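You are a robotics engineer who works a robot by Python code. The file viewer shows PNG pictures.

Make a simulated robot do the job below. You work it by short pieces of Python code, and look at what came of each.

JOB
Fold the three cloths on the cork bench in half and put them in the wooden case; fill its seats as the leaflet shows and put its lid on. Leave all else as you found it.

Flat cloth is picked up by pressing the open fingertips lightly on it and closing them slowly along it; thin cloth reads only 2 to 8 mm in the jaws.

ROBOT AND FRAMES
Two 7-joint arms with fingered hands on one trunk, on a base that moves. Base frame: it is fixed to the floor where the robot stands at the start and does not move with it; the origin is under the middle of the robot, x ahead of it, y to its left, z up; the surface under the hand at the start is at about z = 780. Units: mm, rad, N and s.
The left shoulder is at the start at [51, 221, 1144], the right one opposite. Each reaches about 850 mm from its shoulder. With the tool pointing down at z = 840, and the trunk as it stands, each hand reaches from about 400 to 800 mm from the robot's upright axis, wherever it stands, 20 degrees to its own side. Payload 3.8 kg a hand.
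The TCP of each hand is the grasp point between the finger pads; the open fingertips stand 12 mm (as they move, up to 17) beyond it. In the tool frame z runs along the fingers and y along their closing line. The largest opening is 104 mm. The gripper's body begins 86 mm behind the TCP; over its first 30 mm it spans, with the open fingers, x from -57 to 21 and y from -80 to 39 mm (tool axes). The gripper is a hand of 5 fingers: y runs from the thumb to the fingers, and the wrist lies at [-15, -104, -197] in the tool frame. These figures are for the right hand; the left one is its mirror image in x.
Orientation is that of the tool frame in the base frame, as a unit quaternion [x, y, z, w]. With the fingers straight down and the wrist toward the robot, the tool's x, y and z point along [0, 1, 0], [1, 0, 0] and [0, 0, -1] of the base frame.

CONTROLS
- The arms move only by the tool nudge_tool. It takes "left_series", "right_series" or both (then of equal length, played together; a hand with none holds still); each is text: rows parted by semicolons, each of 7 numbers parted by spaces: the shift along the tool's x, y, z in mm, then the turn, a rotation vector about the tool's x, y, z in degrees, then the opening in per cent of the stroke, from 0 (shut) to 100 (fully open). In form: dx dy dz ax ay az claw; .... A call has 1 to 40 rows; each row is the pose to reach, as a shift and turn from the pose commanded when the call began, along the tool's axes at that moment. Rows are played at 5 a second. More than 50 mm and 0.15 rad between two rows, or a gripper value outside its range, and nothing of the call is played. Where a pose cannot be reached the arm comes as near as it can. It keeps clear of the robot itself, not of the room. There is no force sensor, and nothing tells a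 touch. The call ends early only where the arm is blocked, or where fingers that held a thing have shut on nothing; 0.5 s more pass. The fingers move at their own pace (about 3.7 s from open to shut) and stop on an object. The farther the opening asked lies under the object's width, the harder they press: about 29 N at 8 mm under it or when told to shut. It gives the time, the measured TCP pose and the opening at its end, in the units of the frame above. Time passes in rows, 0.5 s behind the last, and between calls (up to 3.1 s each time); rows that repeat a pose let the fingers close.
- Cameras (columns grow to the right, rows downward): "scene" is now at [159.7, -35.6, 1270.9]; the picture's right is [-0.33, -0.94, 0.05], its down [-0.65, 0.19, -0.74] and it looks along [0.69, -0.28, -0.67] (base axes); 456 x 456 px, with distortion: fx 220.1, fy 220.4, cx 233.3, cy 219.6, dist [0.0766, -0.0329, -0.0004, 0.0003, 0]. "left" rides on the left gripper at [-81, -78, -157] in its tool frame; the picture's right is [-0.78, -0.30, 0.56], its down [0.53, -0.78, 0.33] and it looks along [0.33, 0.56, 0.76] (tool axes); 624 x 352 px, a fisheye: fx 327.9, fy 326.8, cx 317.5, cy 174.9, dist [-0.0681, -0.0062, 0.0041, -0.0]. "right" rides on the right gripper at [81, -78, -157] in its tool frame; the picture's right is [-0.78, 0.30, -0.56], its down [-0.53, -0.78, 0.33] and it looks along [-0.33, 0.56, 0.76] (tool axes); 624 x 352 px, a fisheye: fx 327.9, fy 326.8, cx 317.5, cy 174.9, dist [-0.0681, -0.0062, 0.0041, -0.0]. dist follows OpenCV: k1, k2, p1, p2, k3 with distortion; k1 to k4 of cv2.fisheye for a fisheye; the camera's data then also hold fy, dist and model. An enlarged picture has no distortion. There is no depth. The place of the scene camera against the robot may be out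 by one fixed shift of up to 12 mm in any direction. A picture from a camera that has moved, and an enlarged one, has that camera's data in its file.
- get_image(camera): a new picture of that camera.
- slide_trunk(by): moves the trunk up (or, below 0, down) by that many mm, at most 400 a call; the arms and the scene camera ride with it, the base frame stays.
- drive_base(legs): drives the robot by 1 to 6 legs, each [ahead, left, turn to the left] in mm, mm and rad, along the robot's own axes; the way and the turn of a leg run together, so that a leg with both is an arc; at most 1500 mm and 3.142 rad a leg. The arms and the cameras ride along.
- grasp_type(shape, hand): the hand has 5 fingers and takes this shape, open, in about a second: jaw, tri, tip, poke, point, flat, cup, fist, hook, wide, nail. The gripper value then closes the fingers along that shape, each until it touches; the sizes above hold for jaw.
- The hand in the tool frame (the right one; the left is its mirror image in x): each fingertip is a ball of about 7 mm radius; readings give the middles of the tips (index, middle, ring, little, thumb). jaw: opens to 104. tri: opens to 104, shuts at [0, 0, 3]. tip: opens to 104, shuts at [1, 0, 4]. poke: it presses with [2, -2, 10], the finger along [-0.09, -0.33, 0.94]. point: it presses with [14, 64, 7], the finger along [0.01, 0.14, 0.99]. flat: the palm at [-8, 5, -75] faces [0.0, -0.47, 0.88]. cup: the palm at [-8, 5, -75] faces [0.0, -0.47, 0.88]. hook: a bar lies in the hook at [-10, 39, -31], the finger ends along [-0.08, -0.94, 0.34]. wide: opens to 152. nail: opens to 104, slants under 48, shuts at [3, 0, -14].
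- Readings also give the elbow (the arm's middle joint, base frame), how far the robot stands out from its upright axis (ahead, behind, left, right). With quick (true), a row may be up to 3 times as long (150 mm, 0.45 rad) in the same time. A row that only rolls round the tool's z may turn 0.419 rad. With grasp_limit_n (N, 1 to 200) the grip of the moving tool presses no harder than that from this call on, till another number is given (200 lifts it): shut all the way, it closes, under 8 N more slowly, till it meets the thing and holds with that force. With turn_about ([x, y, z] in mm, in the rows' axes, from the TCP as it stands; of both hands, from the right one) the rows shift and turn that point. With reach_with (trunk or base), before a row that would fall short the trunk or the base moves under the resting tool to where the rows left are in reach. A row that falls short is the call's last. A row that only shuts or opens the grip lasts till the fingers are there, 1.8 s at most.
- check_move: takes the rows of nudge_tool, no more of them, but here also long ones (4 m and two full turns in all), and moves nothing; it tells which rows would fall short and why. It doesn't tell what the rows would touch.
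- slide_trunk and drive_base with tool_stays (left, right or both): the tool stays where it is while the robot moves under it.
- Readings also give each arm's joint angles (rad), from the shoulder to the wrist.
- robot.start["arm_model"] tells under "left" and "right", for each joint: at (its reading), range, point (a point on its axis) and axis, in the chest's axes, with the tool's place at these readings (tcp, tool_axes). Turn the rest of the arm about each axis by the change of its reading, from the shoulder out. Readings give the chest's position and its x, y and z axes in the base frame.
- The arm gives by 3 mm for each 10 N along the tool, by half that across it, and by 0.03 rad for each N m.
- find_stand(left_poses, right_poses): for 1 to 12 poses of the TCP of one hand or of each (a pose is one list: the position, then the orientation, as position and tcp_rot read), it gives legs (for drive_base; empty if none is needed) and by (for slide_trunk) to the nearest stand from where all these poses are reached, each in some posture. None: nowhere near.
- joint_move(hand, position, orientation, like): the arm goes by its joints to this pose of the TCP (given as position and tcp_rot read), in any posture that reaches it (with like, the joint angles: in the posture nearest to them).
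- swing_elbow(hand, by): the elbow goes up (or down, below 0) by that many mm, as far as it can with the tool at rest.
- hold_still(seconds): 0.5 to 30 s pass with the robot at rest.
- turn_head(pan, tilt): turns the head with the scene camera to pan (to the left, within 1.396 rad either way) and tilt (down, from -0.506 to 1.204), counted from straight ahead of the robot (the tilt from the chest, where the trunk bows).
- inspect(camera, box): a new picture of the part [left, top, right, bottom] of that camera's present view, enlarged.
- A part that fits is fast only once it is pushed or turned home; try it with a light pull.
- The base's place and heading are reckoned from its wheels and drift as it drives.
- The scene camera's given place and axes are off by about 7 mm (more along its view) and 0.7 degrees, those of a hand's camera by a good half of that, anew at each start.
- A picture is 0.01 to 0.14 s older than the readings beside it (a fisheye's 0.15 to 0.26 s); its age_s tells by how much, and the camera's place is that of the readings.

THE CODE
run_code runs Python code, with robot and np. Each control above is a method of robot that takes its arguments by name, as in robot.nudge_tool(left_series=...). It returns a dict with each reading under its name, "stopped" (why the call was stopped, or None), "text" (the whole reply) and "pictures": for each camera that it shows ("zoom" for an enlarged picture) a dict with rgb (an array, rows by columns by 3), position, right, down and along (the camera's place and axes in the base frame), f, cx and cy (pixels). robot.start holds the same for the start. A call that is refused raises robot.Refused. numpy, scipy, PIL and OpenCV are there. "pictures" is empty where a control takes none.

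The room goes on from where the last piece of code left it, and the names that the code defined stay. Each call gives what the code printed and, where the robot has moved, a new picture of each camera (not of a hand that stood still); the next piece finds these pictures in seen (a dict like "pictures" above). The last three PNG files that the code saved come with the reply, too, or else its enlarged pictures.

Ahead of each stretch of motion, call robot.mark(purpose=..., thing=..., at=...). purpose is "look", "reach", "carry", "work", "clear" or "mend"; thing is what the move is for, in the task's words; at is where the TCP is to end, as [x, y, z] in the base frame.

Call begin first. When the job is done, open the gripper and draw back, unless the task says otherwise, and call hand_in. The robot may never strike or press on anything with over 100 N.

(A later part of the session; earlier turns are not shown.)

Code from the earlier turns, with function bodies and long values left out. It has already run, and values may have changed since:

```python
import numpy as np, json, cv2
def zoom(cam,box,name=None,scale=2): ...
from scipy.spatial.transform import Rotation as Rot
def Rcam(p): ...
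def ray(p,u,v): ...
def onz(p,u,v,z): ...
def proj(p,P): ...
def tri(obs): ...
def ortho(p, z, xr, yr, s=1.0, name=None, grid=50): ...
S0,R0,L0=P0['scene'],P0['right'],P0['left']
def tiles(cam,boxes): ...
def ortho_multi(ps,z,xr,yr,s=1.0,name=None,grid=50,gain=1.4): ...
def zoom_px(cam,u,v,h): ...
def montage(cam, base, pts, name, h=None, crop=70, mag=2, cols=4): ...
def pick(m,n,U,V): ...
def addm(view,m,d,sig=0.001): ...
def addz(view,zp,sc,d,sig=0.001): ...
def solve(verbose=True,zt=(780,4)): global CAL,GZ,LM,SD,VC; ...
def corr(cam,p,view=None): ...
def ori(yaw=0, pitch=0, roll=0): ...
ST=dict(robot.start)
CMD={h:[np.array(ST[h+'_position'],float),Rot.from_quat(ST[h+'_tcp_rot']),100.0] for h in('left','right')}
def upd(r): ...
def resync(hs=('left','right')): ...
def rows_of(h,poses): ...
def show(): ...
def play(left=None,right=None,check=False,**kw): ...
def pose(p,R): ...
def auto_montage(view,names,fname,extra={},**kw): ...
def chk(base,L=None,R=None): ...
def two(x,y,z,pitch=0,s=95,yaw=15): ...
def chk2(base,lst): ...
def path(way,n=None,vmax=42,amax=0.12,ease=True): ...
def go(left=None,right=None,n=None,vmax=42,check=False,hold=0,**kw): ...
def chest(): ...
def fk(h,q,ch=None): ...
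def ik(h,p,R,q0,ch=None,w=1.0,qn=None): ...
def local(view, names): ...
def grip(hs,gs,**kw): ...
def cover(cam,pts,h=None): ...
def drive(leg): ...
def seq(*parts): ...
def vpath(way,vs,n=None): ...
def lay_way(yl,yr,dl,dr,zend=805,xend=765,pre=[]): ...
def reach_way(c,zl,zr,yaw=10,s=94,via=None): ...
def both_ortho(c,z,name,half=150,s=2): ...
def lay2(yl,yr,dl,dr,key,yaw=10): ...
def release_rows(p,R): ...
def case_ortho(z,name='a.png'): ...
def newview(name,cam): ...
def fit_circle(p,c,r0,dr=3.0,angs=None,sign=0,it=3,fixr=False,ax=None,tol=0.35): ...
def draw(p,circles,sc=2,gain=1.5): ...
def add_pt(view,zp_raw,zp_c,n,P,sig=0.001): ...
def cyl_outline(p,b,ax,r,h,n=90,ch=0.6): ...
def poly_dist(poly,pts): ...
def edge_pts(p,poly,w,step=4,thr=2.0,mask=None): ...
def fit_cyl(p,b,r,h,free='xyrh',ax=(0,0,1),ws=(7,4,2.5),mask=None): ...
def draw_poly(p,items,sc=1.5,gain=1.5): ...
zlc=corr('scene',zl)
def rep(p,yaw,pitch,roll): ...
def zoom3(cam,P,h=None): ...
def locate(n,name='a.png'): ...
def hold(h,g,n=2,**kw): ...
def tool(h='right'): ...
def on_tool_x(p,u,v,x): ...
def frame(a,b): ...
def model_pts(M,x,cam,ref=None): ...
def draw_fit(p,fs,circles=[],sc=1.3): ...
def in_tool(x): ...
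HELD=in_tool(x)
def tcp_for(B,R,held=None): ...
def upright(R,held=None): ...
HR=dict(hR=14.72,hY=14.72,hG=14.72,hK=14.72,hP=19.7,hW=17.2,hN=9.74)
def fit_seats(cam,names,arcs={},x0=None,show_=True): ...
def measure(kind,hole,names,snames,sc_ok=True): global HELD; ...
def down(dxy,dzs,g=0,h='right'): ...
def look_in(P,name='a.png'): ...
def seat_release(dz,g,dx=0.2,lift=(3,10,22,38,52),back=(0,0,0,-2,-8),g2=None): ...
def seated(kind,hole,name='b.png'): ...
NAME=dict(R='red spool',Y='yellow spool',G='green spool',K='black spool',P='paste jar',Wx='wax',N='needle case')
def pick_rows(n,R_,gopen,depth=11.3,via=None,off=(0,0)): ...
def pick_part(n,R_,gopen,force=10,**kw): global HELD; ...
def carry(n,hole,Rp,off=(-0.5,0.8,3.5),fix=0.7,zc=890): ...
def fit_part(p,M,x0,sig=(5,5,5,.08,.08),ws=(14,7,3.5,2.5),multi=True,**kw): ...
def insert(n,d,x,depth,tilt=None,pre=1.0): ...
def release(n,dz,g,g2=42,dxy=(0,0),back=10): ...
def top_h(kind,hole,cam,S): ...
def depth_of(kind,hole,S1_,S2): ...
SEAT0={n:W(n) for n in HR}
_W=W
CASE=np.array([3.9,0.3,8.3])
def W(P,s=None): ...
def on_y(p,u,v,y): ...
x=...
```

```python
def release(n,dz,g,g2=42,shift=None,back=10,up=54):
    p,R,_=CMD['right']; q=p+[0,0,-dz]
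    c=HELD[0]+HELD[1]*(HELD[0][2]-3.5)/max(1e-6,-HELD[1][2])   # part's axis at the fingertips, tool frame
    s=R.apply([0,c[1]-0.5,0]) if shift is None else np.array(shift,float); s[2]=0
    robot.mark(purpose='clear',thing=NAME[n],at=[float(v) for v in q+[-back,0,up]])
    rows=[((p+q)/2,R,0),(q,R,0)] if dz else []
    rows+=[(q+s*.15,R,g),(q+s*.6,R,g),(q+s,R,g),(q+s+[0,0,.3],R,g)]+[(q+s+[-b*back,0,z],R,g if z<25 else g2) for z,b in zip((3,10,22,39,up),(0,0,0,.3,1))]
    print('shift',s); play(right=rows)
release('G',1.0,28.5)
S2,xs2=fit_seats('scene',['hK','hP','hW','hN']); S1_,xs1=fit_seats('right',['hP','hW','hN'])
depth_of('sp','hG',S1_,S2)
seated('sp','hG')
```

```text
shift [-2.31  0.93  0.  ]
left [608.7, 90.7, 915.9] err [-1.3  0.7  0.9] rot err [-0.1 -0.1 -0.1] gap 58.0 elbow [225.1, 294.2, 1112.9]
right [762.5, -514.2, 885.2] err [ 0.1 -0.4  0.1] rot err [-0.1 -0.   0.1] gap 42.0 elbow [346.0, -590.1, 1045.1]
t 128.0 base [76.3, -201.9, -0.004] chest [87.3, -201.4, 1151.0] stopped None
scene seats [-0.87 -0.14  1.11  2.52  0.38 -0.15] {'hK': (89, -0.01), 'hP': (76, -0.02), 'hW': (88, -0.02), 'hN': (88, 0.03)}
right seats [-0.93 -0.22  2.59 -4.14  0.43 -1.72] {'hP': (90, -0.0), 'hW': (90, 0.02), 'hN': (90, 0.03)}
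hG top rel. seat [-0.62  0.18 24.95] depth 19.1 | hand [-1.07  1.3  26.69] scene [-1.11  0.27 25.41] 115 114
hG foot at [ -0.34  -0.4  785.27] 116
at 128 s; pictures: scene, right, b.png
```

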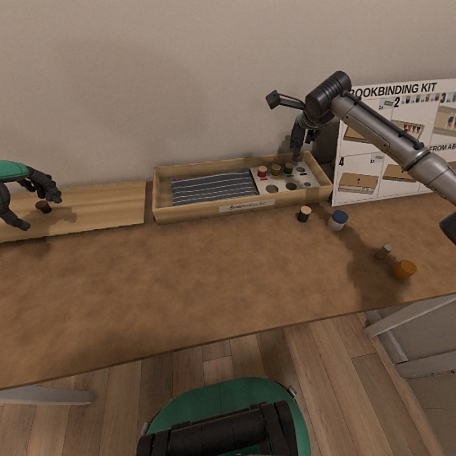

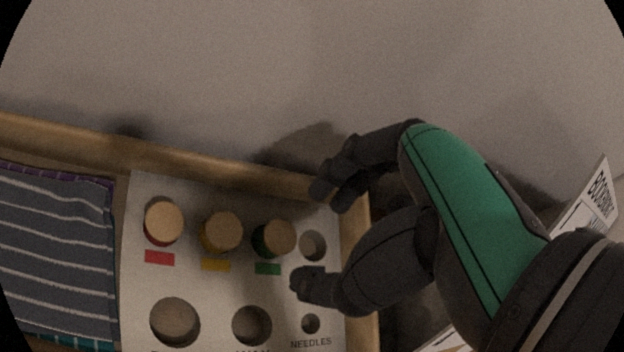

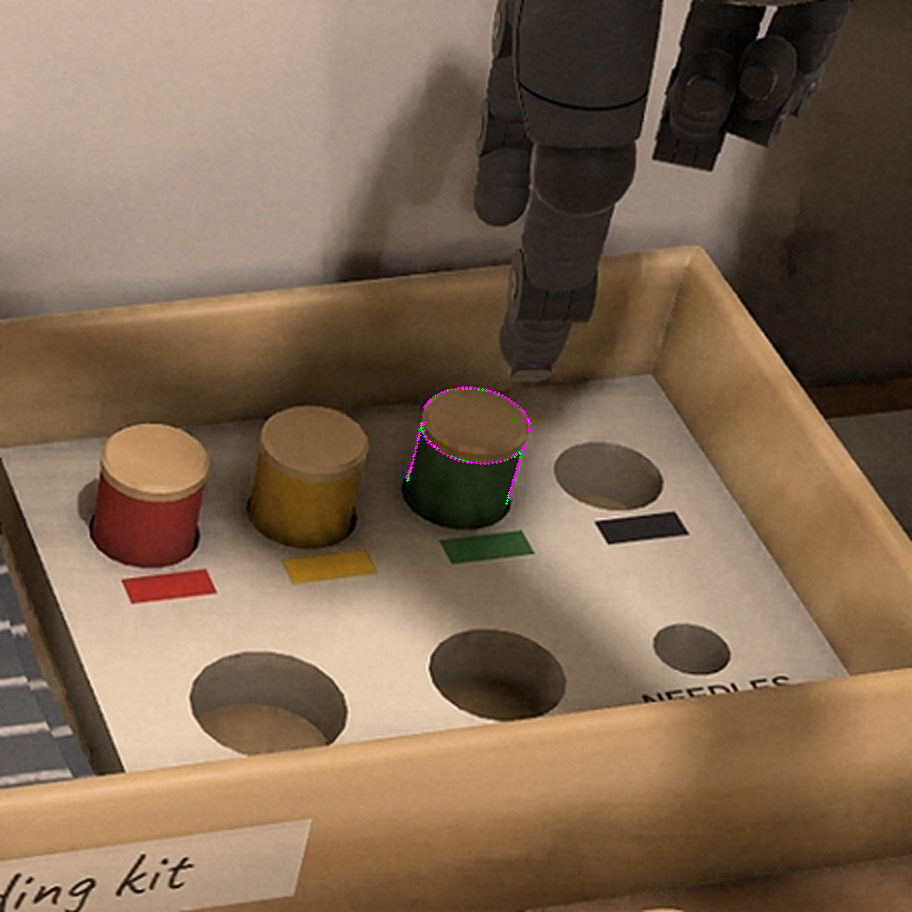

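```python
Rk=ori(42,0,-15)
pick_part('K',Rk,38,depth=10.8,via=[(np.array([660,-503,890.]),ori(12,0,-8),40),(np.array([600,-499,878.]),ori(38,0,-14),38)])
```

```text
left [608.9, 90.7, 915.8] err [-1.1  0.7  0.8] rot err [-0.1 -0.1 -0.1] gap 58.0 elbow [225.1, 294.2, 1112.9]
right [587.9, -498.3, 816.7] err [-0.1 -0.2  0.2] rot err [ 0.   0.  -0.1] gap 19.4 elbow [203.1, -697.0, 1076.0]
t 133.5 base [76.3, -201.9, -0.004] chest [87.5, -201.5, 1151.1] stopped None
[[9.3, 14.6, 3.9], [-8.9, 17.1, 3.9], [-25.2, -6.8, -61.4], [-36.4, -8.0, -67.9], [-0.6, -19.1, 2.6]]
[ 591.14 -503.37  779.02   -0.05    0.05] 152 {0: (0.0, 31), 1: (-0.0, 37), 2: (-0.7, 25), 3: (0.3, 36), 9: (-0.3, 17), 11: (0.9, 6)}
(array([ 4.  , -0.98, 37.93]), array([-0.19, -0.  , -0.98]))
at 133 s; pictures: scene, right, a.png
```

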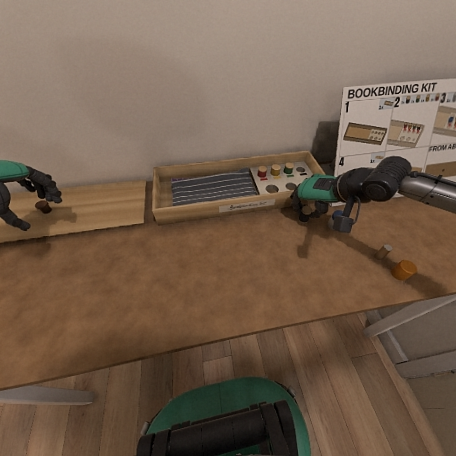

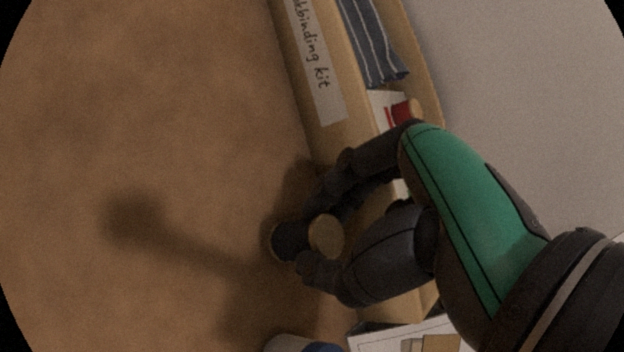

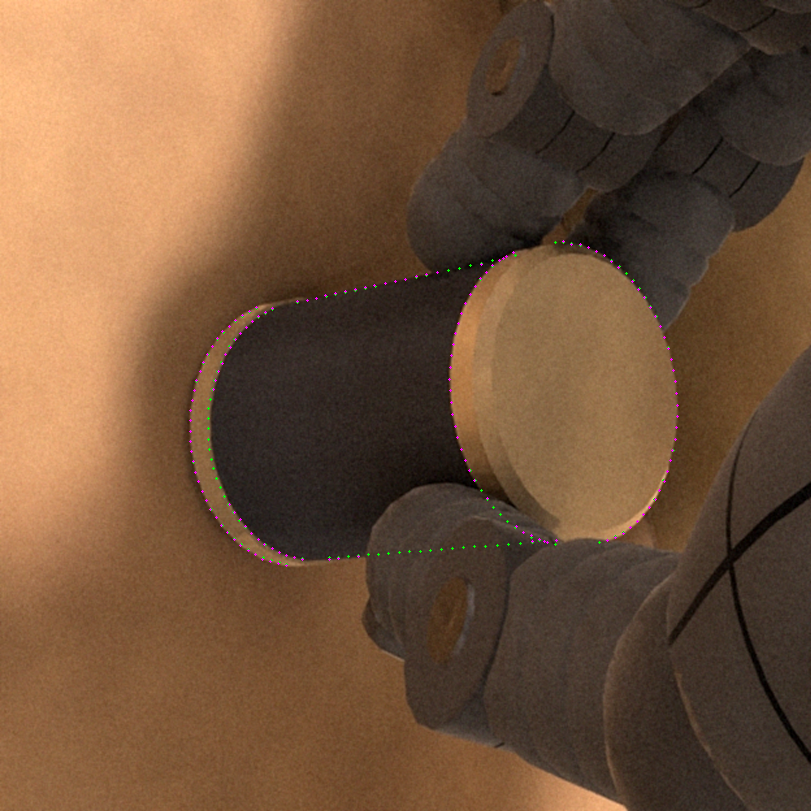

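```python
Rp=ori(-20,0,-11.5); pH=tcp_for(W('hK')+[-0.3,1.5,5],Rp); p0,R0_,_=CMD['right']; print(pH)
key=[(p0+[0,1,34],R0_,0),(np.array([610,-497,886.]),ori(30,0,-14),0),(np.array([738,-512,894.]),ori(-15,0,-12),0),(np.array([pH[0]-2,pH[1]+10,884.]),Rp,0),(pH+[0,0,18],Rp,0),(pH,Rp,0)]
o=vpath(dict(right=key),[17,30,36,22,14,9])
# clearance of a rough hand hull from the leaflet board
HULL=np.array([[-58,y,z] for y,z in((20,-65),(15,-80),(-5,-85),(-20,-100),(-40,-110),(-55,-129))]+[[-52,38,-38],[-52,10,-45],[-55,-104,-197],[-55,-75,-160],[-50,-150,-197]],float)
def board_clear(rows):
    m=1e9
    for p,R,g in rows:
        P=p+R.apply(HULL); s=np.clip(((P[:,0]-621)*0.477+(P[:,2]-782)*0.879),0,302); dxz=np.hypot(P[:,0]-621-s*.477,P[:,2]-782-s*.879); dy=np.maximum(0,P[:,1]+602)
        m=min(m,np.hypot(dxz,dy).min())
    return round(m,1)
print('leaflet clearance',board_clear(o['right']))
t=robot.check_move(right_series=rows_of('right',o['right']))['text']; print(t)
if 'every row is in reach' in t and board_clear(o['right'])>10:
    robot.mark(purpose='carry',thing='black spool',at=[float(v) for v in pH-[0,0,16]])
    play(**o); print(ST['right_fingertips'])
    d,x=measure('sp','hK',['hK','hP','hW','hN'],['hK','hP','hW','hN'])
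```

```text
[ 775.23 -556.86  846.32]
leaflet clearance 23.9
every row is in reach
right fingertips at the last pose, as now bent (base frame): [[792.0, -554.0, 841.0], [788.0, -571.0, 844.0], [765.0, -565.0, 912.0], [760.0, -574.0, 920.0], [757.0, -551.0, 843.0]]
left [609.0, 90.7, 915.8] err [-1.   0.7  0.8] rot err [-0.1 -0.1 -0.1] gap 58.0 elbow [224.9, 295.0, 1117.0]
right [775.4, -557.0, 846.1] err [ 0.2 -0.1 -0.2] rot err [-0.2  0.2  0.1] gap 19.5 elbow [362.9, -560.9, 1041.9]
t 137.6 base [76.3, -201.9, -0.004] chest [87.3, -201.5, 1152.1] stopped None
[[9.3, 14.6, 3.9], [-8.9, 17.1, 3.9], [-25.3, -3.7, -65.5], [-37.6, -6.0, -69.8], [-0.6, -19.1, 2.6]]
part [ 772.47 -560.45  808.13    0.      0.02] 155 {0: (-0.0, 30), 1: (-0.0, 37), 2: (-0.1, 33), 3: (0.2, 33), 9: (-0.4, 19), 11: (1.1, 3)} moved in hand [-0.44 -0.54  0.12]
right seats [ 0.5   0.3  -1.82 -6.18  4.58 -0.8 ] {'hK': (48, 0.09), 'hP': (90, -0.0), 'hW': (89, 0.02), 'hN': (90, 0.03)}
HAND: hole - foot [ 1.34 -0.73 -6.34]
scene seats [-0.65 -0.25  0.96  2.13 -0.91 -0.86] {'hK': (54, 0.0), 'hP': (77, -0.04), 'hW': (87, -0.02), 'hN': (90, -0.0)}
SCENE: hole - foot [ 1.02 -0.82 -6.15] 154 [-0.04  0.02]
JOINT [ 1.38 -0.94 -6.53] res [-0.   -0.04  0.03] [ 0.    0.11 -0.08] depth 0.28555026940478684
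at 138 s; pictures: scene, right, a.png
```

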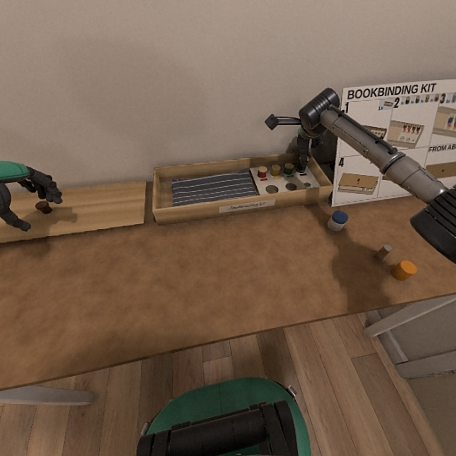

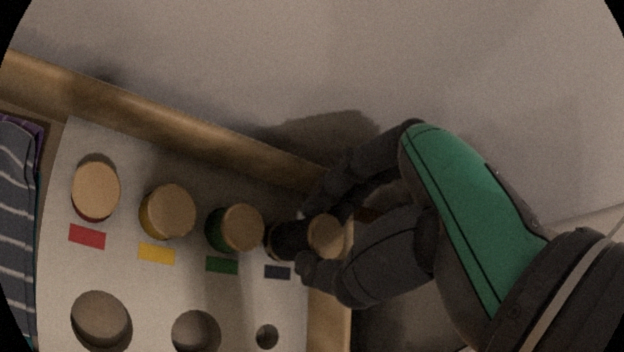

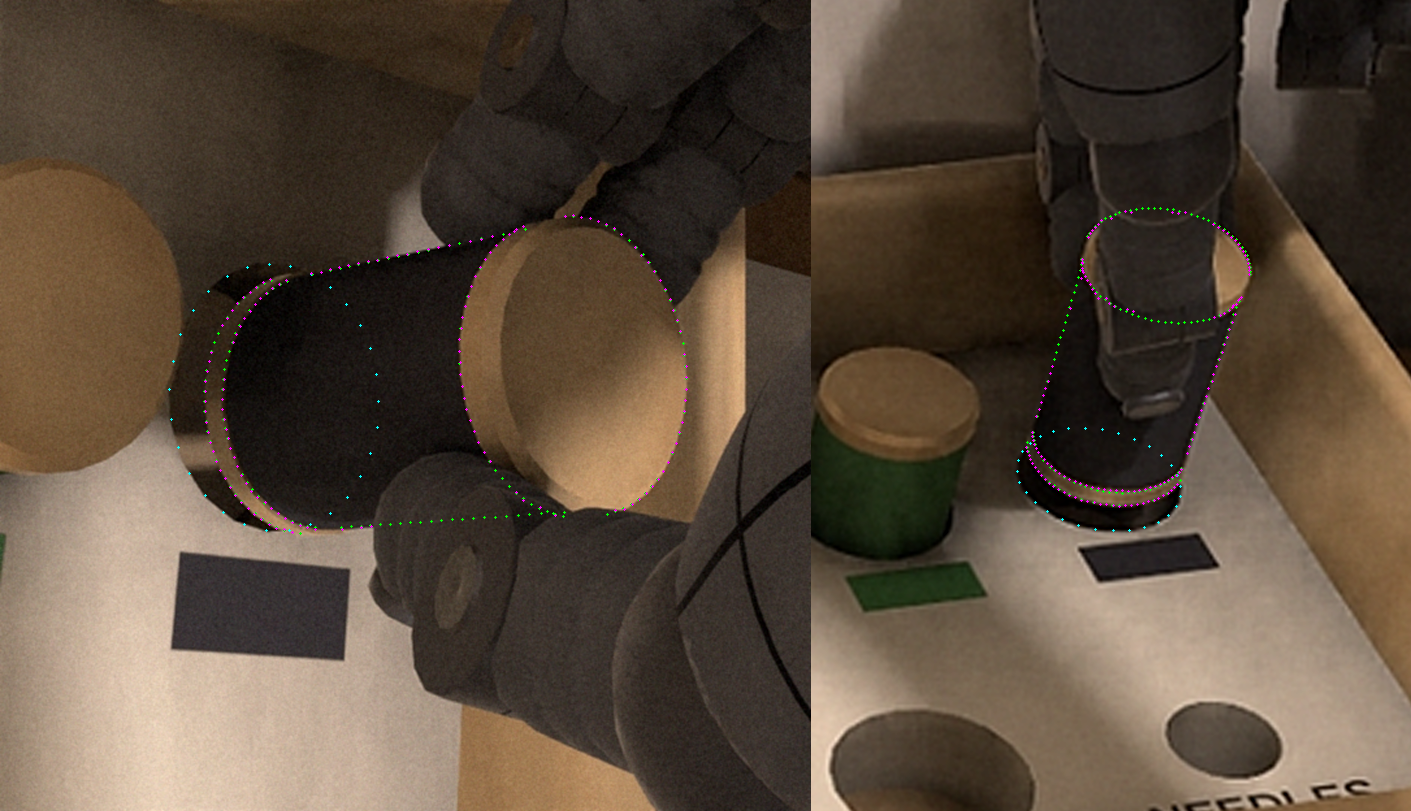

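```python
insert('K',(1.35,-0.85,-6.4),x,8.5,tilt=(-0.005,0.015))
look_in(W('hK')+[0,0,14])
```

```text
left [609.0, 90.7, 915.8] err [-1.   0.7  0.8] rot err [-0.1 -0.1 -0.1] gap 58.0 elbow [224.9, 295.0, 1117.0]
right [777.0, -558.2, 831.2] err [ 0.2  0.1 -0.3] rot err [0.1 0.3 0.2] gap 17.9 elbow [364.1, -557.1, 1037.9]
t 139.3 base [76.3, -201.9, -0.004] chest [87.3, -201.5, 1152.1] stopped None
[[9.2, 13.3, 4.0], [-8.9, 17.1, 3.9], [-25.3, -3.7, -65.5], [-37.6, -6.0, -69.8], [-0.8, -19.1, 3.6]]
at 139 s; pictures: scene, right, a.png
```

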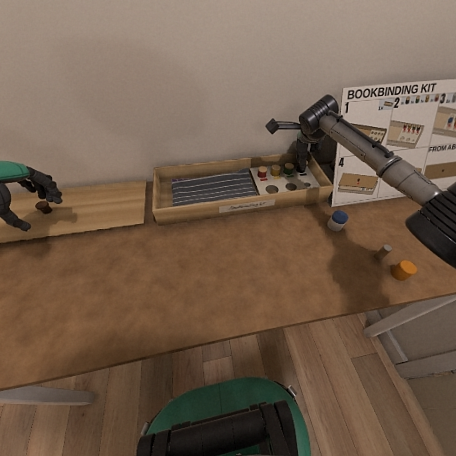

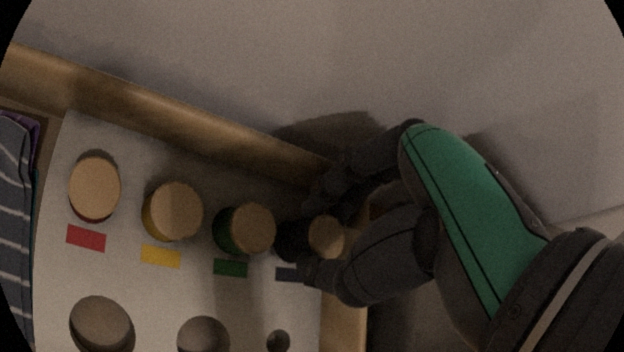

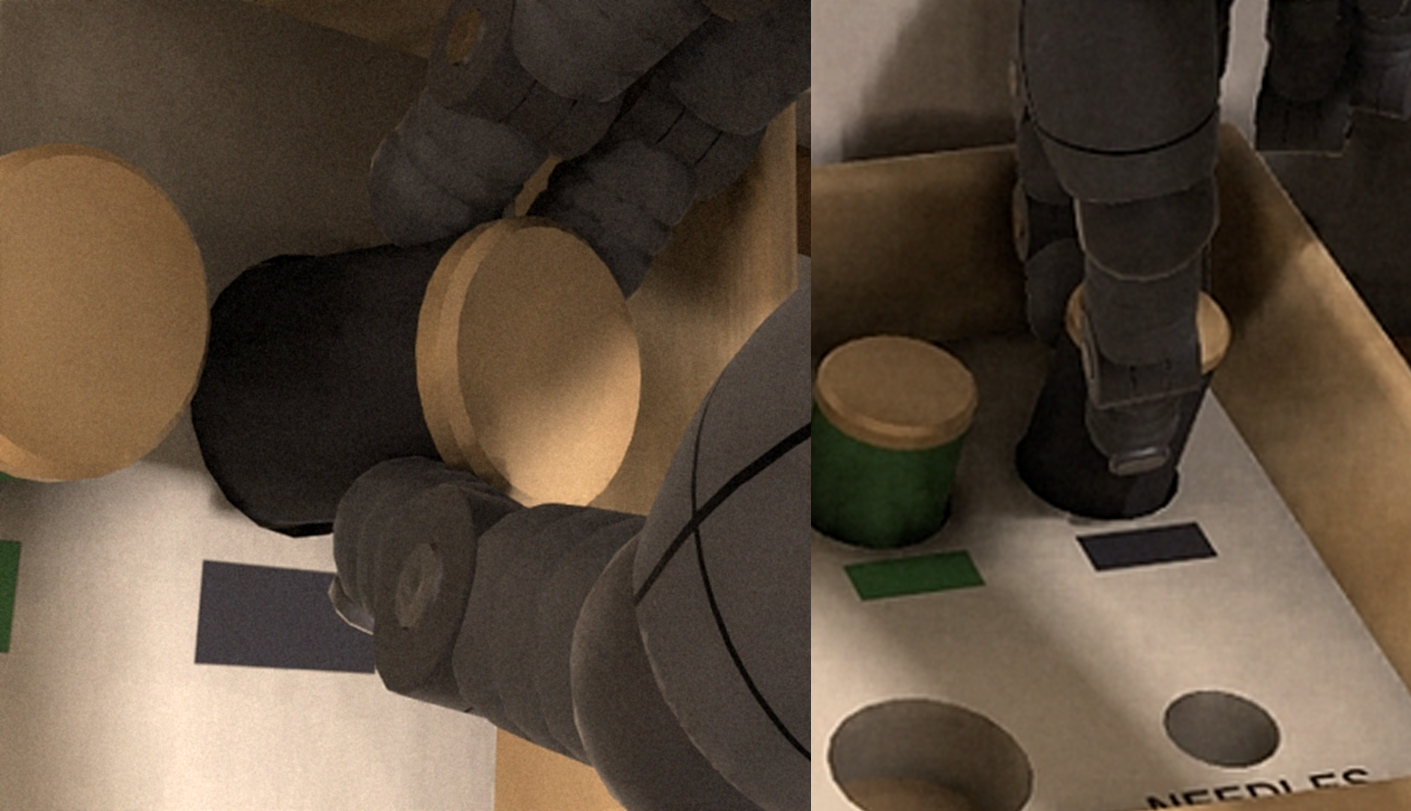

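```python
release('K',0.8,28.5,back=3,up=50)
S2,xs2=fit_seats('scene',['hP','hW','hN']); S1_,xs1=fit_seats('right',['hP','hW','hN'])
depth_of('sp','hK',S1_,S2)
seated('sp','hK')
```

```text
shift [-2.19  0.8   0.  ]
left [608.9, 90.8, 915.8] err [-1.1  0.8  0.8] rot err [-0.1 -0.1 -0.1] gap 58.0 elbow [224.9, 294.8, 1115.9]
right [771.2, -556.9, 880.8] err [-0.4  0.6  0.1] rot err [0.  0.2 0.2] gap 42.2 elbow [362.0, -571.9, 1053.8]
t 142.8 base [76.3, -201.9, -0.004] chest [87.6, -201.3, 1150.9] stopped None
scene seats [ 2.24 -0.83  0.06 -0.96 -0.64  2.7 ] {'hP': (76, -0.01), 'hW': (84, -0.0), 'hN': (90, 0.03)}
right seats [ 1.73  0.55 -0.07 -5.45  0.47  7.07] {'hP': (90, -0.02), 'hW': (90, 0.01), 'hN': (90, 0.04)}
hK top rel. seat [-0.95 -0.38 25.46] depth 18.5 | hand [-1.12  0.2  26.25] scene [-1.29 -0.17 25.74] 112 115
hK foot at [  0.     0.01 786.85] 115
at 143 s; pictures: scene, right, b.png
```

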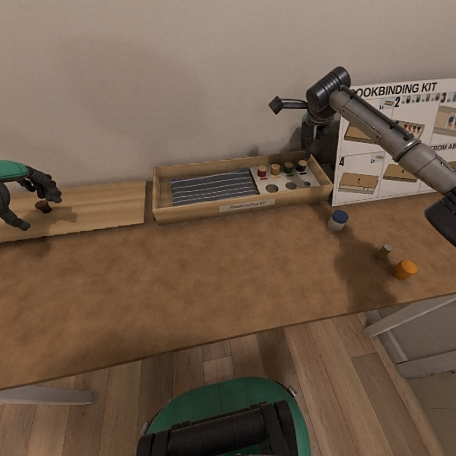

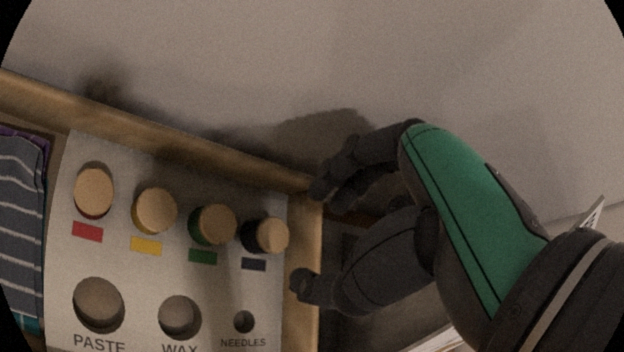

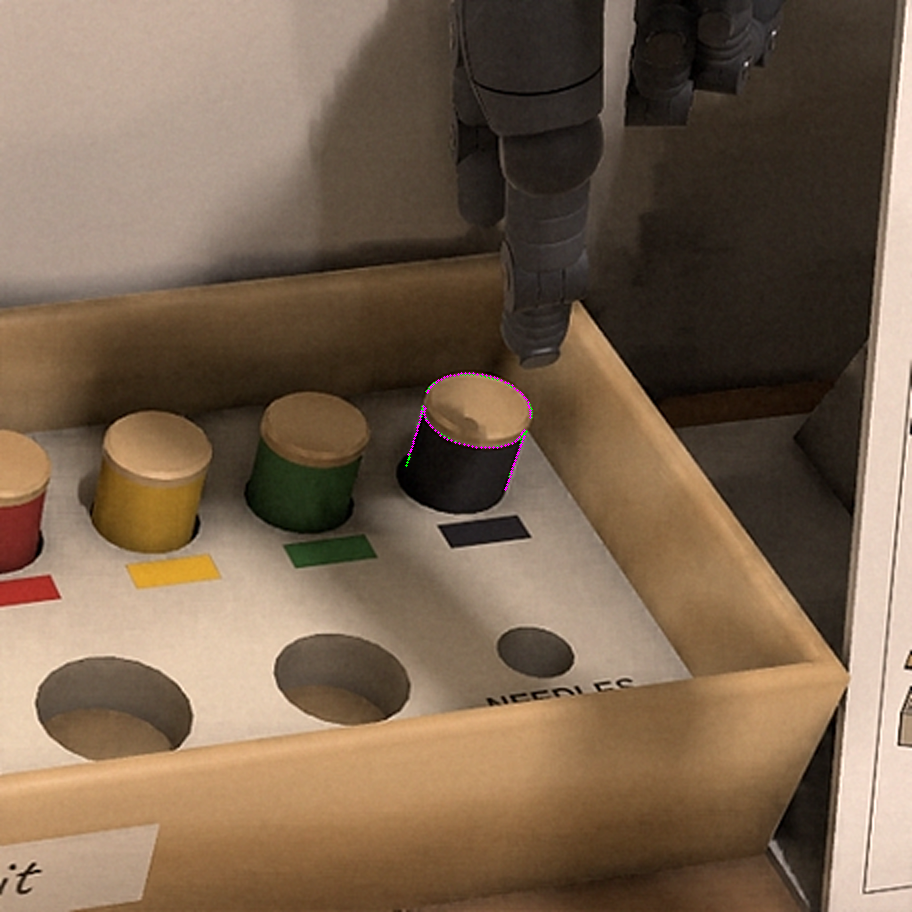

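```python
CASE=CASE+[2.3,-0.5,5.0]
Rj=ori(25,0,0)
via=[(np.array([745,-520,892.]),ori(-12,0,-9),46),(np.array([640,-522,892.]),ori(12,0,-3),50),(np.array([570,-570,875.]),Rj,50)]
o,p=pick_rows('P',Rj,50,depth=11,via=via); print(board_clear(o['right']),len(o['right']))
if board_clear(o['right'])>12: pick_part('P',Rj,50,depth=11,via=via)
```

```text
24.7 14
left [608.9, 90.7, 915.9] err [-1.1  0.7  0.9] rot err [-0.1 -0.1 -0.1] gap 58.0 elbow [225.1, 295.0, 1116.7]
right [555.2, -579.7, 814.6] err [0.7 0.3 0.1] rot err [0.1 0.1 0.1] gap 29.4 elbow [164.0, -712.0, 1117.1]
t 147.6 base [76.3, -201.9, -0.004] chest [87.2, -201.3, 1151.9] stopped None
[[8.5, 21.9, 3.6], [-7.8, 21.6, 4.6], [-23.8, -7.1, -62.0], [-35.3, -7.4, -68.2], [-0.1, -23.7, 3.1]]
[ 553.81 -580.23  779.21    0.01    0.01] 99 {0: (-0.2, 34), 1: (-0.0, 35), 9: (-0.1, 22), 11: (-0.2, 8)}
(array([ 0.05, -1.45, 35.4 ]), array([ 0.  ,  0.01, -1.  ]))
at 148 s; pictures: scene, right, a.png
```

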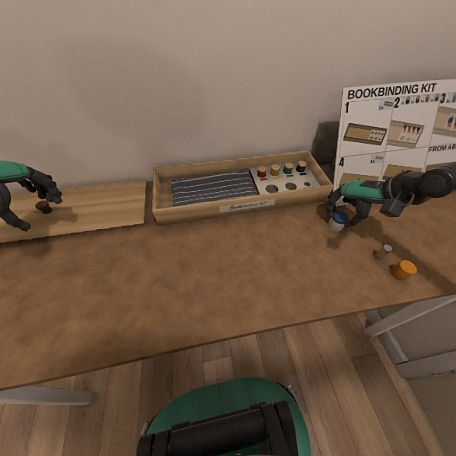

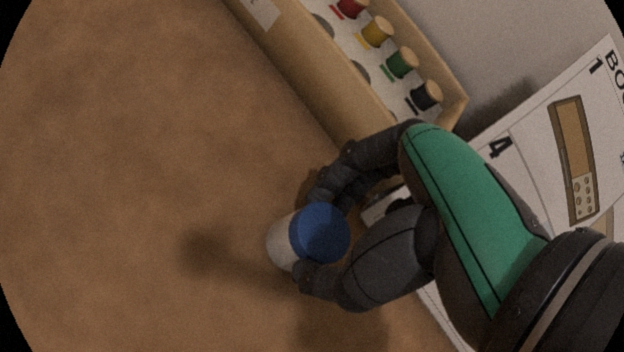

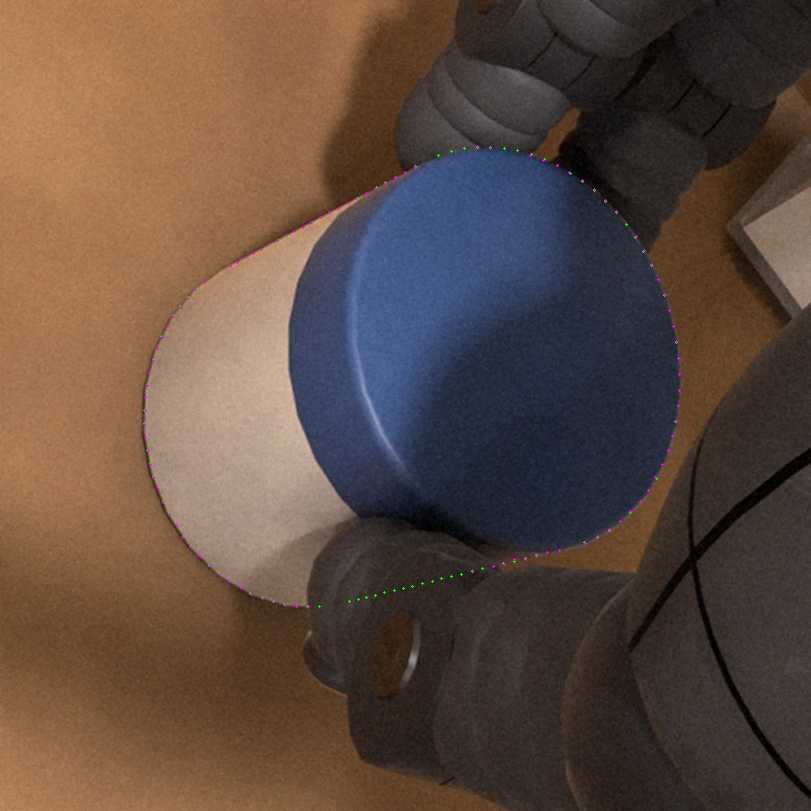

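```python
if carry('P','hP',ori(30),off=(-0.2,0.8,4),fix=1.0,zc=892):
    d,x=measure('P','hP',['hP','hW','hN'],['hP','hW','hN'])
```

```text
left [609.0, 90.7, 915.8] err [-1.   0.7  0.8] rot err [-0.1 -0.1 -0.1] gap 58.0 elbow [225.1, 295.0, 1116.7]
right [704.8, -441.2, 843.1] err [0.5 0.5 0.3] rot err [-0.1  0.1 -0.2] gap 29.6 elbow [309.1, -616.0, 1024.0]
t 150.7 base [76.3, -201.9, -0.004] chest [87.4, -201.4, 1151.7] stopped None
[[8.5, 21.9, 3.6], [-7.8, 21.6, 4.6], [-24.7, -5.0, -64.9], [-36.8, -5.8, -70.4], [-0.1, -23.7, 3.1]]
part [ 703.63 -441.72  807.95   -0.01   -0.  ] 103 {0: (-0.1, 39), 1: (-0.0, 35), 9: (-0.0, 22), 11: (0.3, 7)} moved in hand [-0.03 -0.17 -0.26]
right seats [ 0.68  1.69 -2.18  1.08 -0.82  4.27] {'hP': (52, -0.02), 'hW': (54, 0.02), 'hN': (55, 0.01)}
HAND: hole - foot [ 0.28  0.43 -6.72]
scene seats [ 0.02 -0.3  -0.1  -0.81  1.83 -1.55] {'hP': (37, -0.09), 'hW': (87, -0.01), 'hN': (90, 0.03)}
SCENE: hole - foot [ 1.26 -0.47 -6.69] 106 [-0.02  0.01]
JOINT [-0.94  0.72 -4.59] res [ 0.01 -0.06  0.01] [ 0.01  0.15 -0.07] depth -2.4720484826251616
at 151 s; pictures: scene, right, a.png
```

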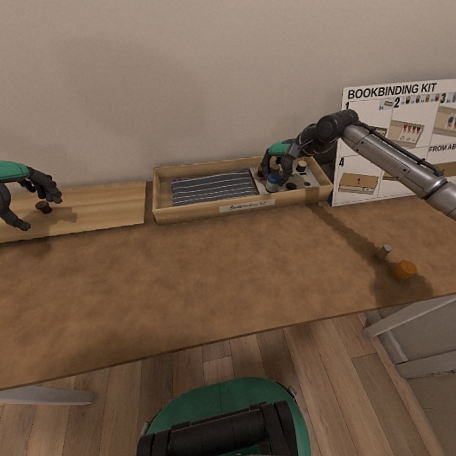

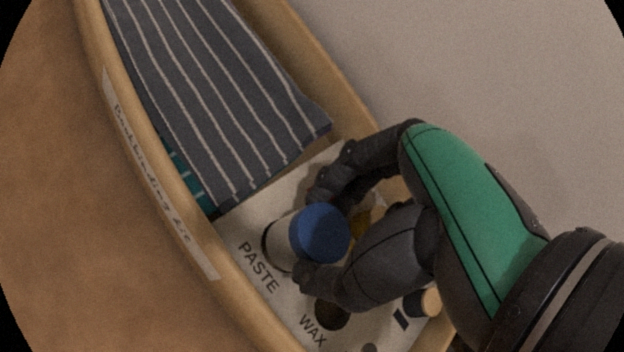

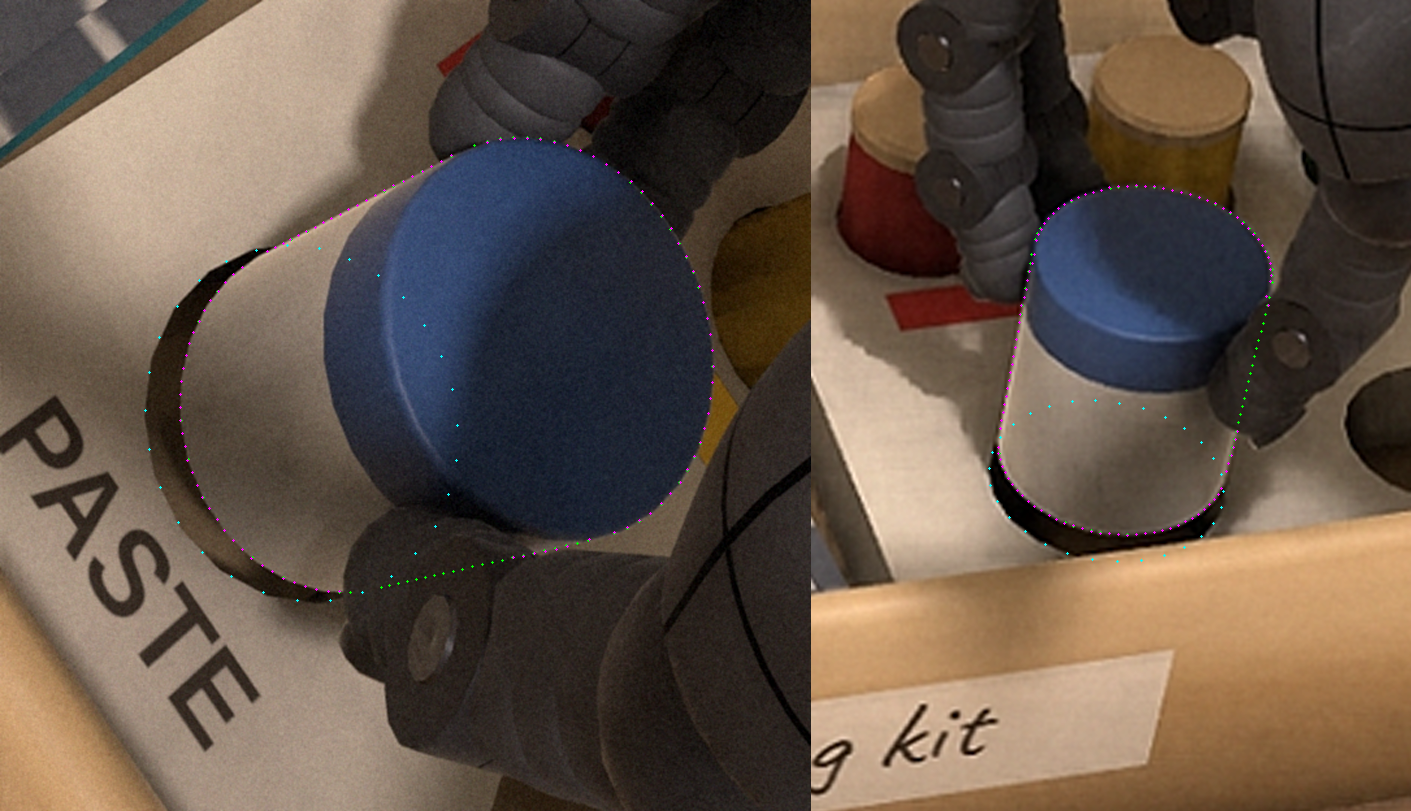

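```python
insert('P',(-0.3,0.6,-5.5),x,4.5,tilt=(-0.01,0.0))
look_in(W('hP')+[0,0,14])
```

```text
left [609.0, 90.7, 915.8] err [-1.   0.7  0.8] rot err [-0.1 -0.1 -0.1] gap 58.0 elbow [225.1, 295.0, 1116.7]
right [704.2, -440.4, 833.1] err [-0.1  0.7  0.3] rot err [-0.1  0.   0.3] gap 29.6 elbow [309.9, -614.1, 1021.1]
t 152.1 base [76.3, -201.9, -0.004] chest [87.4, -201.3, 1151.7] stopped None
[[8.5, 21.9, 3.6], [-7.8, 21.6, 4.6], [-24.7, -5.0, -64.9], [-36.8, -5.8, -70.4], [-0.1, -23.7, 3.1]]
at 152 s; pictures: scene, right, a.png
```

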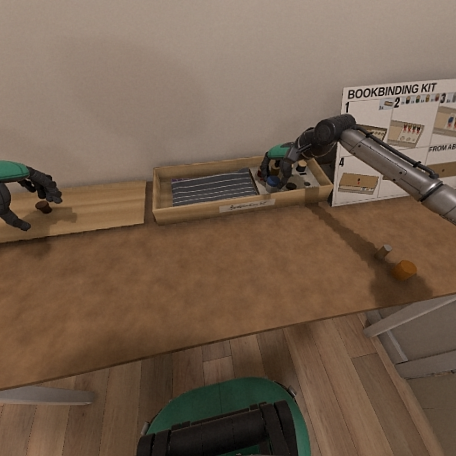

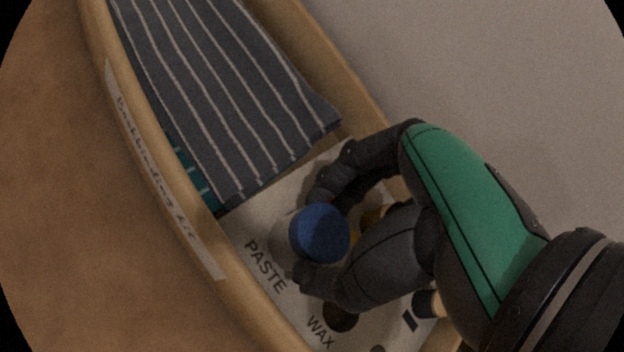

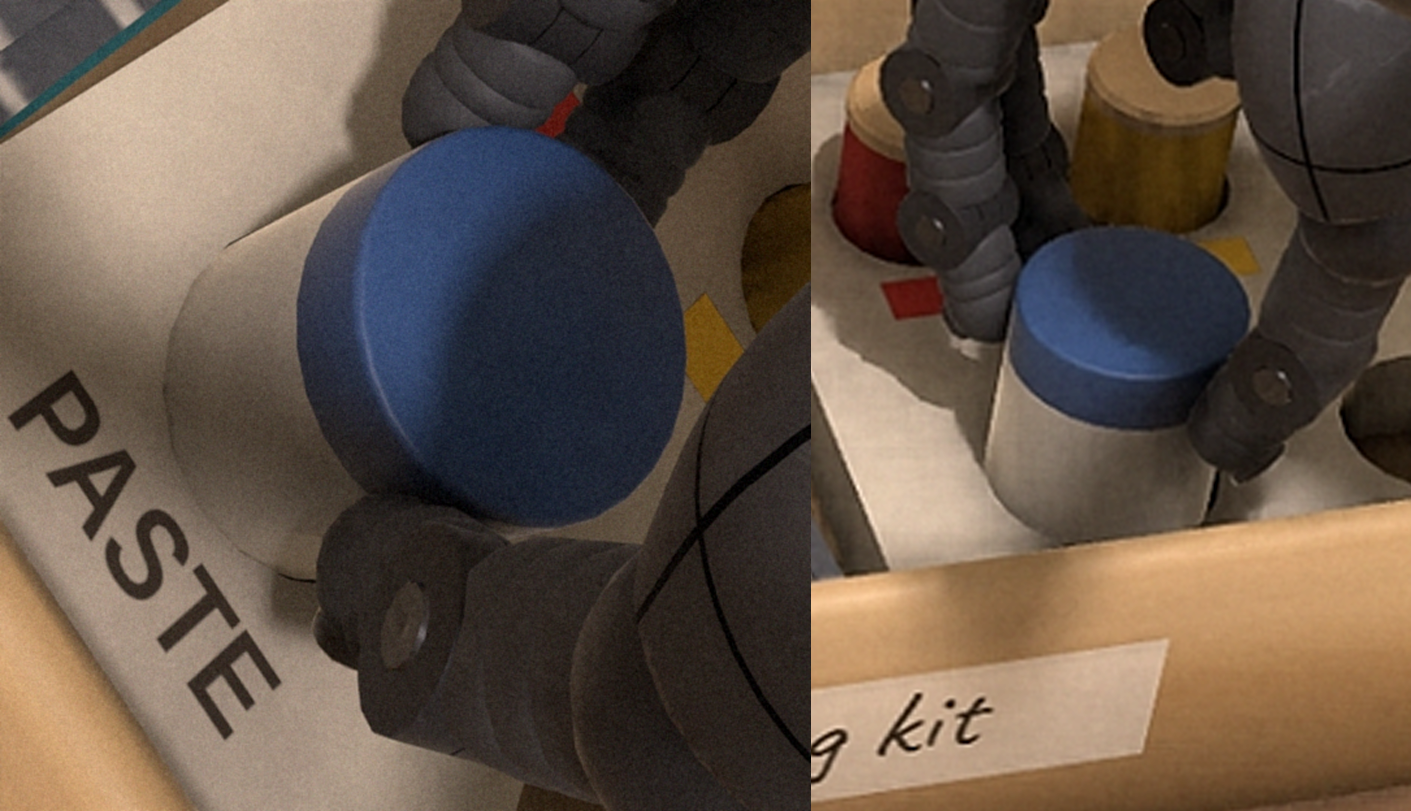

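```python
release('P',8,38.5,g2=46,back=8,up=58)
S2,xs2=fit_seats('scene',['hW','hN']); S1_,xs1=fit_seats('right',['hW','hN'])
depth_of('P','hP',S1_,S2)
seated('P','hP')
```

```text
shift [-1.75 -1.01  0.  ]
left [608.7, 90.8, 916.2] err [-1.3  0.8  1.2] rot err [-0.2 -0.1 -0.1] gap 58.0 elbow [225.1, 295.0, 1116.1]
right [693.9, -442.1, 882.9] err [-0.7 -0.   0.1] rot err [-0.1 -0.1  0.2] gap 45.6 elbow [306.9, -628.0, 1039.0]
t 155.5 base [76.3, -201.9, -0.004] chest [87.1, -201.3, 1150.8] stopped None
scene seats [-0.73  0.22  0.71 -1.32  0.87 -1.14] {'hW': (87, -0.02), 'hN': (87, 0.01)}
right seats [-0.9   1.24  2.07 -0.59 -0.08  3.29] {'hW': (42, -0.0), 'hN': (90, 0.03)}
hP top rel. seat [-0.51  0.53 24.92] depth 17.1 | hand [-0.35  0.5  24.65] scene [ 0.23  0.17 24.23] 82 80
hP foot at [  0.07  -0.02 785.83] 81
at 156 s; pictures: scene, right, b.png
```

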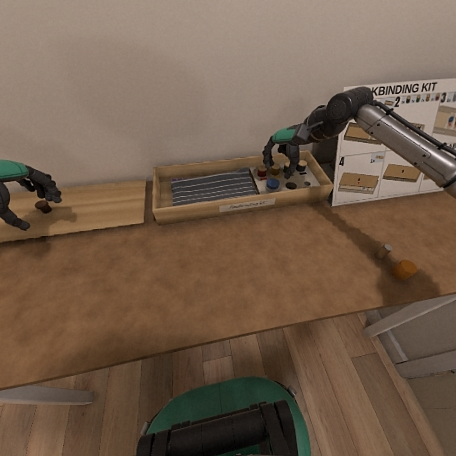

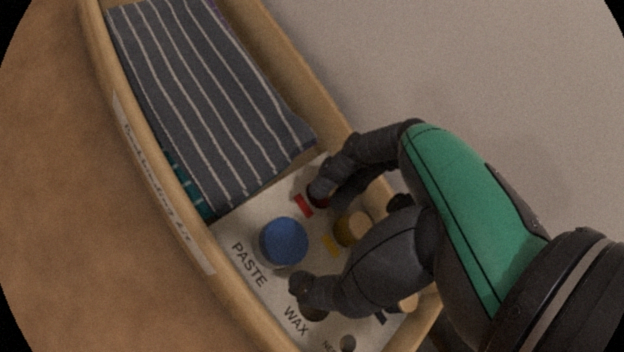

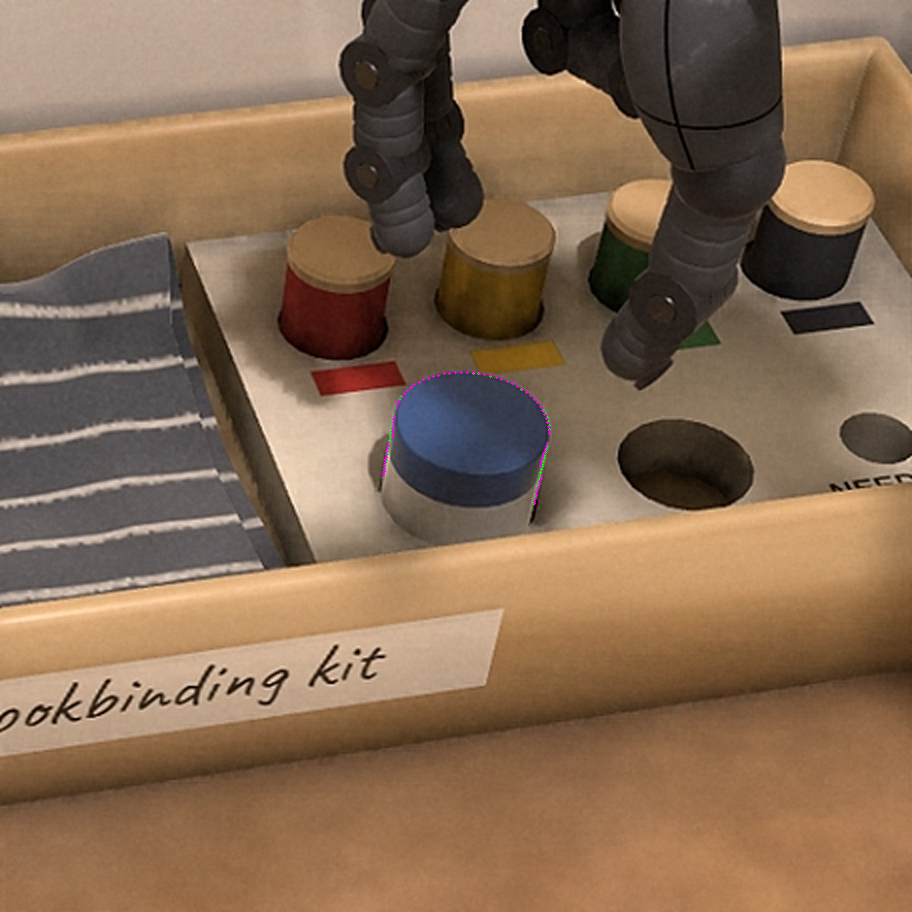

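```python
Rw=ori(72)
via=[(np.array([590,-490,892.]),ori(42),46),(np.array([420,-640,882.]),ori(69),46)]
o,p=pick_rows('Wx',Rw,46,depth=9.5,via=via); print(board_clear(o['right']),len(o['right']))
pick_part('Wx',Rw,46,depth=9.5,via=via)
```

```text
98.2 16
left [608.9, 90.6, 915.9] err [-1.1  0.6  0.9] rot err [-0.1 -0.1 -0.1] gap 58.0 elbow [225.1, 295.0, 1116.1]
right [395.9, -656.3, 811.9] err [ 0.2 -0.4 -0.1] rot err [ 0.2 -0.  -0.2] gap 25.7 elbow [108.1, -712.2, 1192.0]
t 160.7 base [76.3, -201.9, -0.004] chest [87.4, -201.4, 1150.9] stopped None
[[9.7, 19.1, 4.0], [-8.3, 20.2, 3.7], [-24.5, -7.0, -62.1], [-35.9, -7.6, -67.4], [-0.1, -21.6, 2.7]]
[ 395.24 -657.72  781.55    0.04    0.01] 100 {0: (-0.0, 38), 1: (-0.0, 31), 9: (-0.1, 22), 11: (-0.0, 9)}
(array([ 0.17, -1.68, 30.34]), array([-0.04,  0.02, -1.  ]))
at 161 s; pictures: scene, right, a.png
```

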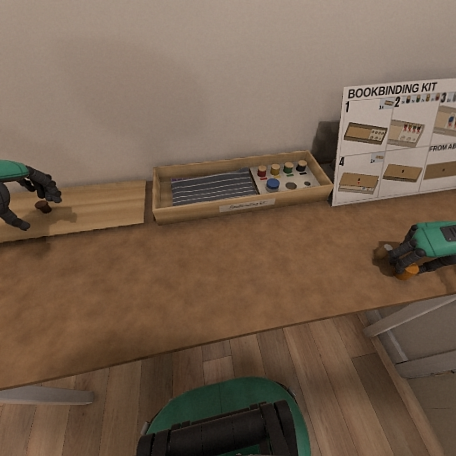

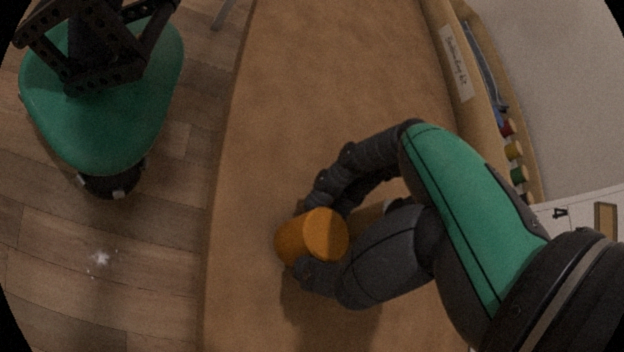

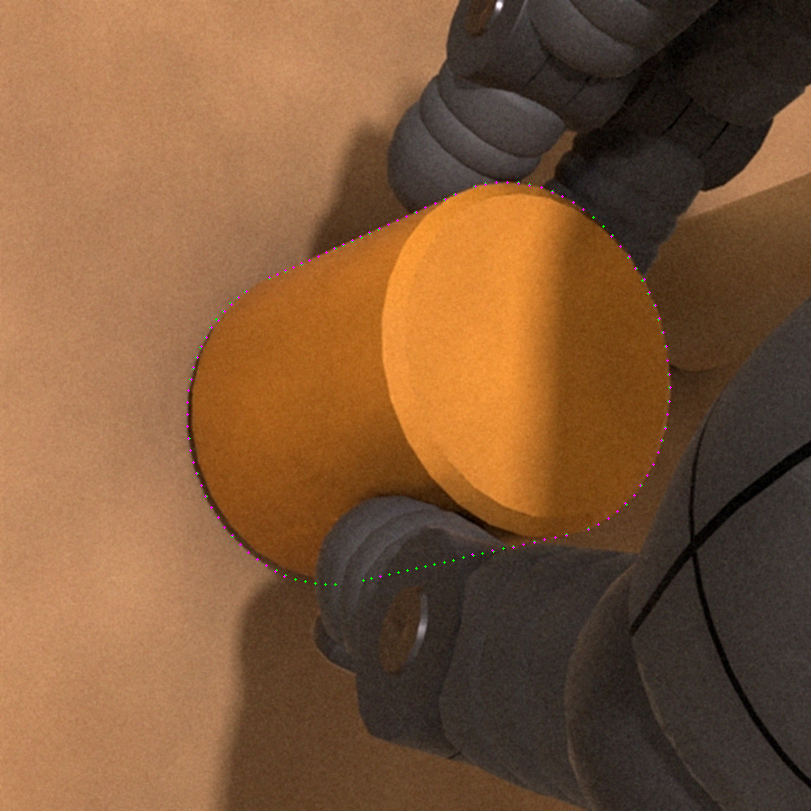

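```python
HELD=(np.array([-0.3,-1.5,31.8]),np.array([-0.015,0.01,-1.]))
Rp=ori(28); pH=tcp_for(W('hW')+[-0.2,0.6,5],Rp); p0,R0_,_=CMD['right']; print(pH)
key=[(p0+[2,2,52],R0_,0),(np.array([450,-622,884.]),ori(62),0),(np.array([665,-512,886.]),ori(30),0),(pH+[0,0,22],Rp,0),(pH,Rp,0)]
o=vpath(dict(right=key),[20,30,40,22,10]); print('leaflet',board_clear(o['right']))
t=robot.check_move(right_series=rows_of('right',o['right']))['text']; print(t)
if 'every row is in reach' in t and board_clear(o['right'])>10:
    robot.mark(purpose='carry',thing='wax',at=[float(v) for v in pH-[0,0,18]])
    play(**o); print(ST['right_fingertips'])
    d,x=measure('Wx','hW',['hW','hN'],['hW','hN'])
```

```text
[ 705.7  -502.35  840.19]
leaflet 32.3
every row is in reach
right fingertips at the last pose, as now bent (base frame): [[718.0, -485.0, 836.0], [728.0, -501.0, 836.0], [711.0, -527.0, 902.0], [716.0, -538.0, 907.0], [686.0, -512.0, 837.0]]
left [609.0, 90.7, 915.8] err [-1.   0.7  0.8] rot err [-0.1 -0.1 -0.1] gap 58.0 elbow [225.1, 295.0, 1116.1]
right [705.5, -501.6, 840.3] err [-0.2  0.8  0.1] rot err [ 0.3 -0.   0.2] gap 25.4 elbow [297.0, -629.8, 1025.9]
t 164.6 base [76.3, -201.9, -0.004] chest [87.4, -201.3, 1150.9] stopped None
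[[9.7, 19.1, 4.0], [-8.3, 20.2, 3.7], [-25.1, -5.7, -64.3], [-37.4, -5.6, -69.4], [-0.1, -21.6, 2.7]]
part [ 704.39 -502.4   809.44    0.02   -0.04] 100 {0: (0.1, 38), 1: (-0.0, 34), 9: (0.2, 22), 11: (0.2, 6)} moved in hand [ 0.    0.07 -0.95]
right seats [-0.99  2.05 -2.    0.6  -0.36  3.59] {'hW': (49, 0.02), 'hN': (50, -0.01)}
HAND: hole - foot [-0.63  0.38 -8.07]
scene seats [-0.7   0.23  0.68 -1.03 -0.73 -0.18] {'hW': (47, 0.01), 'hN': (90, -0.02)}
SCENE: hole - foot [ 1.25 -0.72 -8.13] 107 [-0.03 -0.03]
JOINT [-2.06  0.94 -5.36] res [0.11 0.06 0.05] [-0.29 -0.16 -0.19] depth -3.1106494255514403
at 165 s; pictures: scene, right, a.png
```

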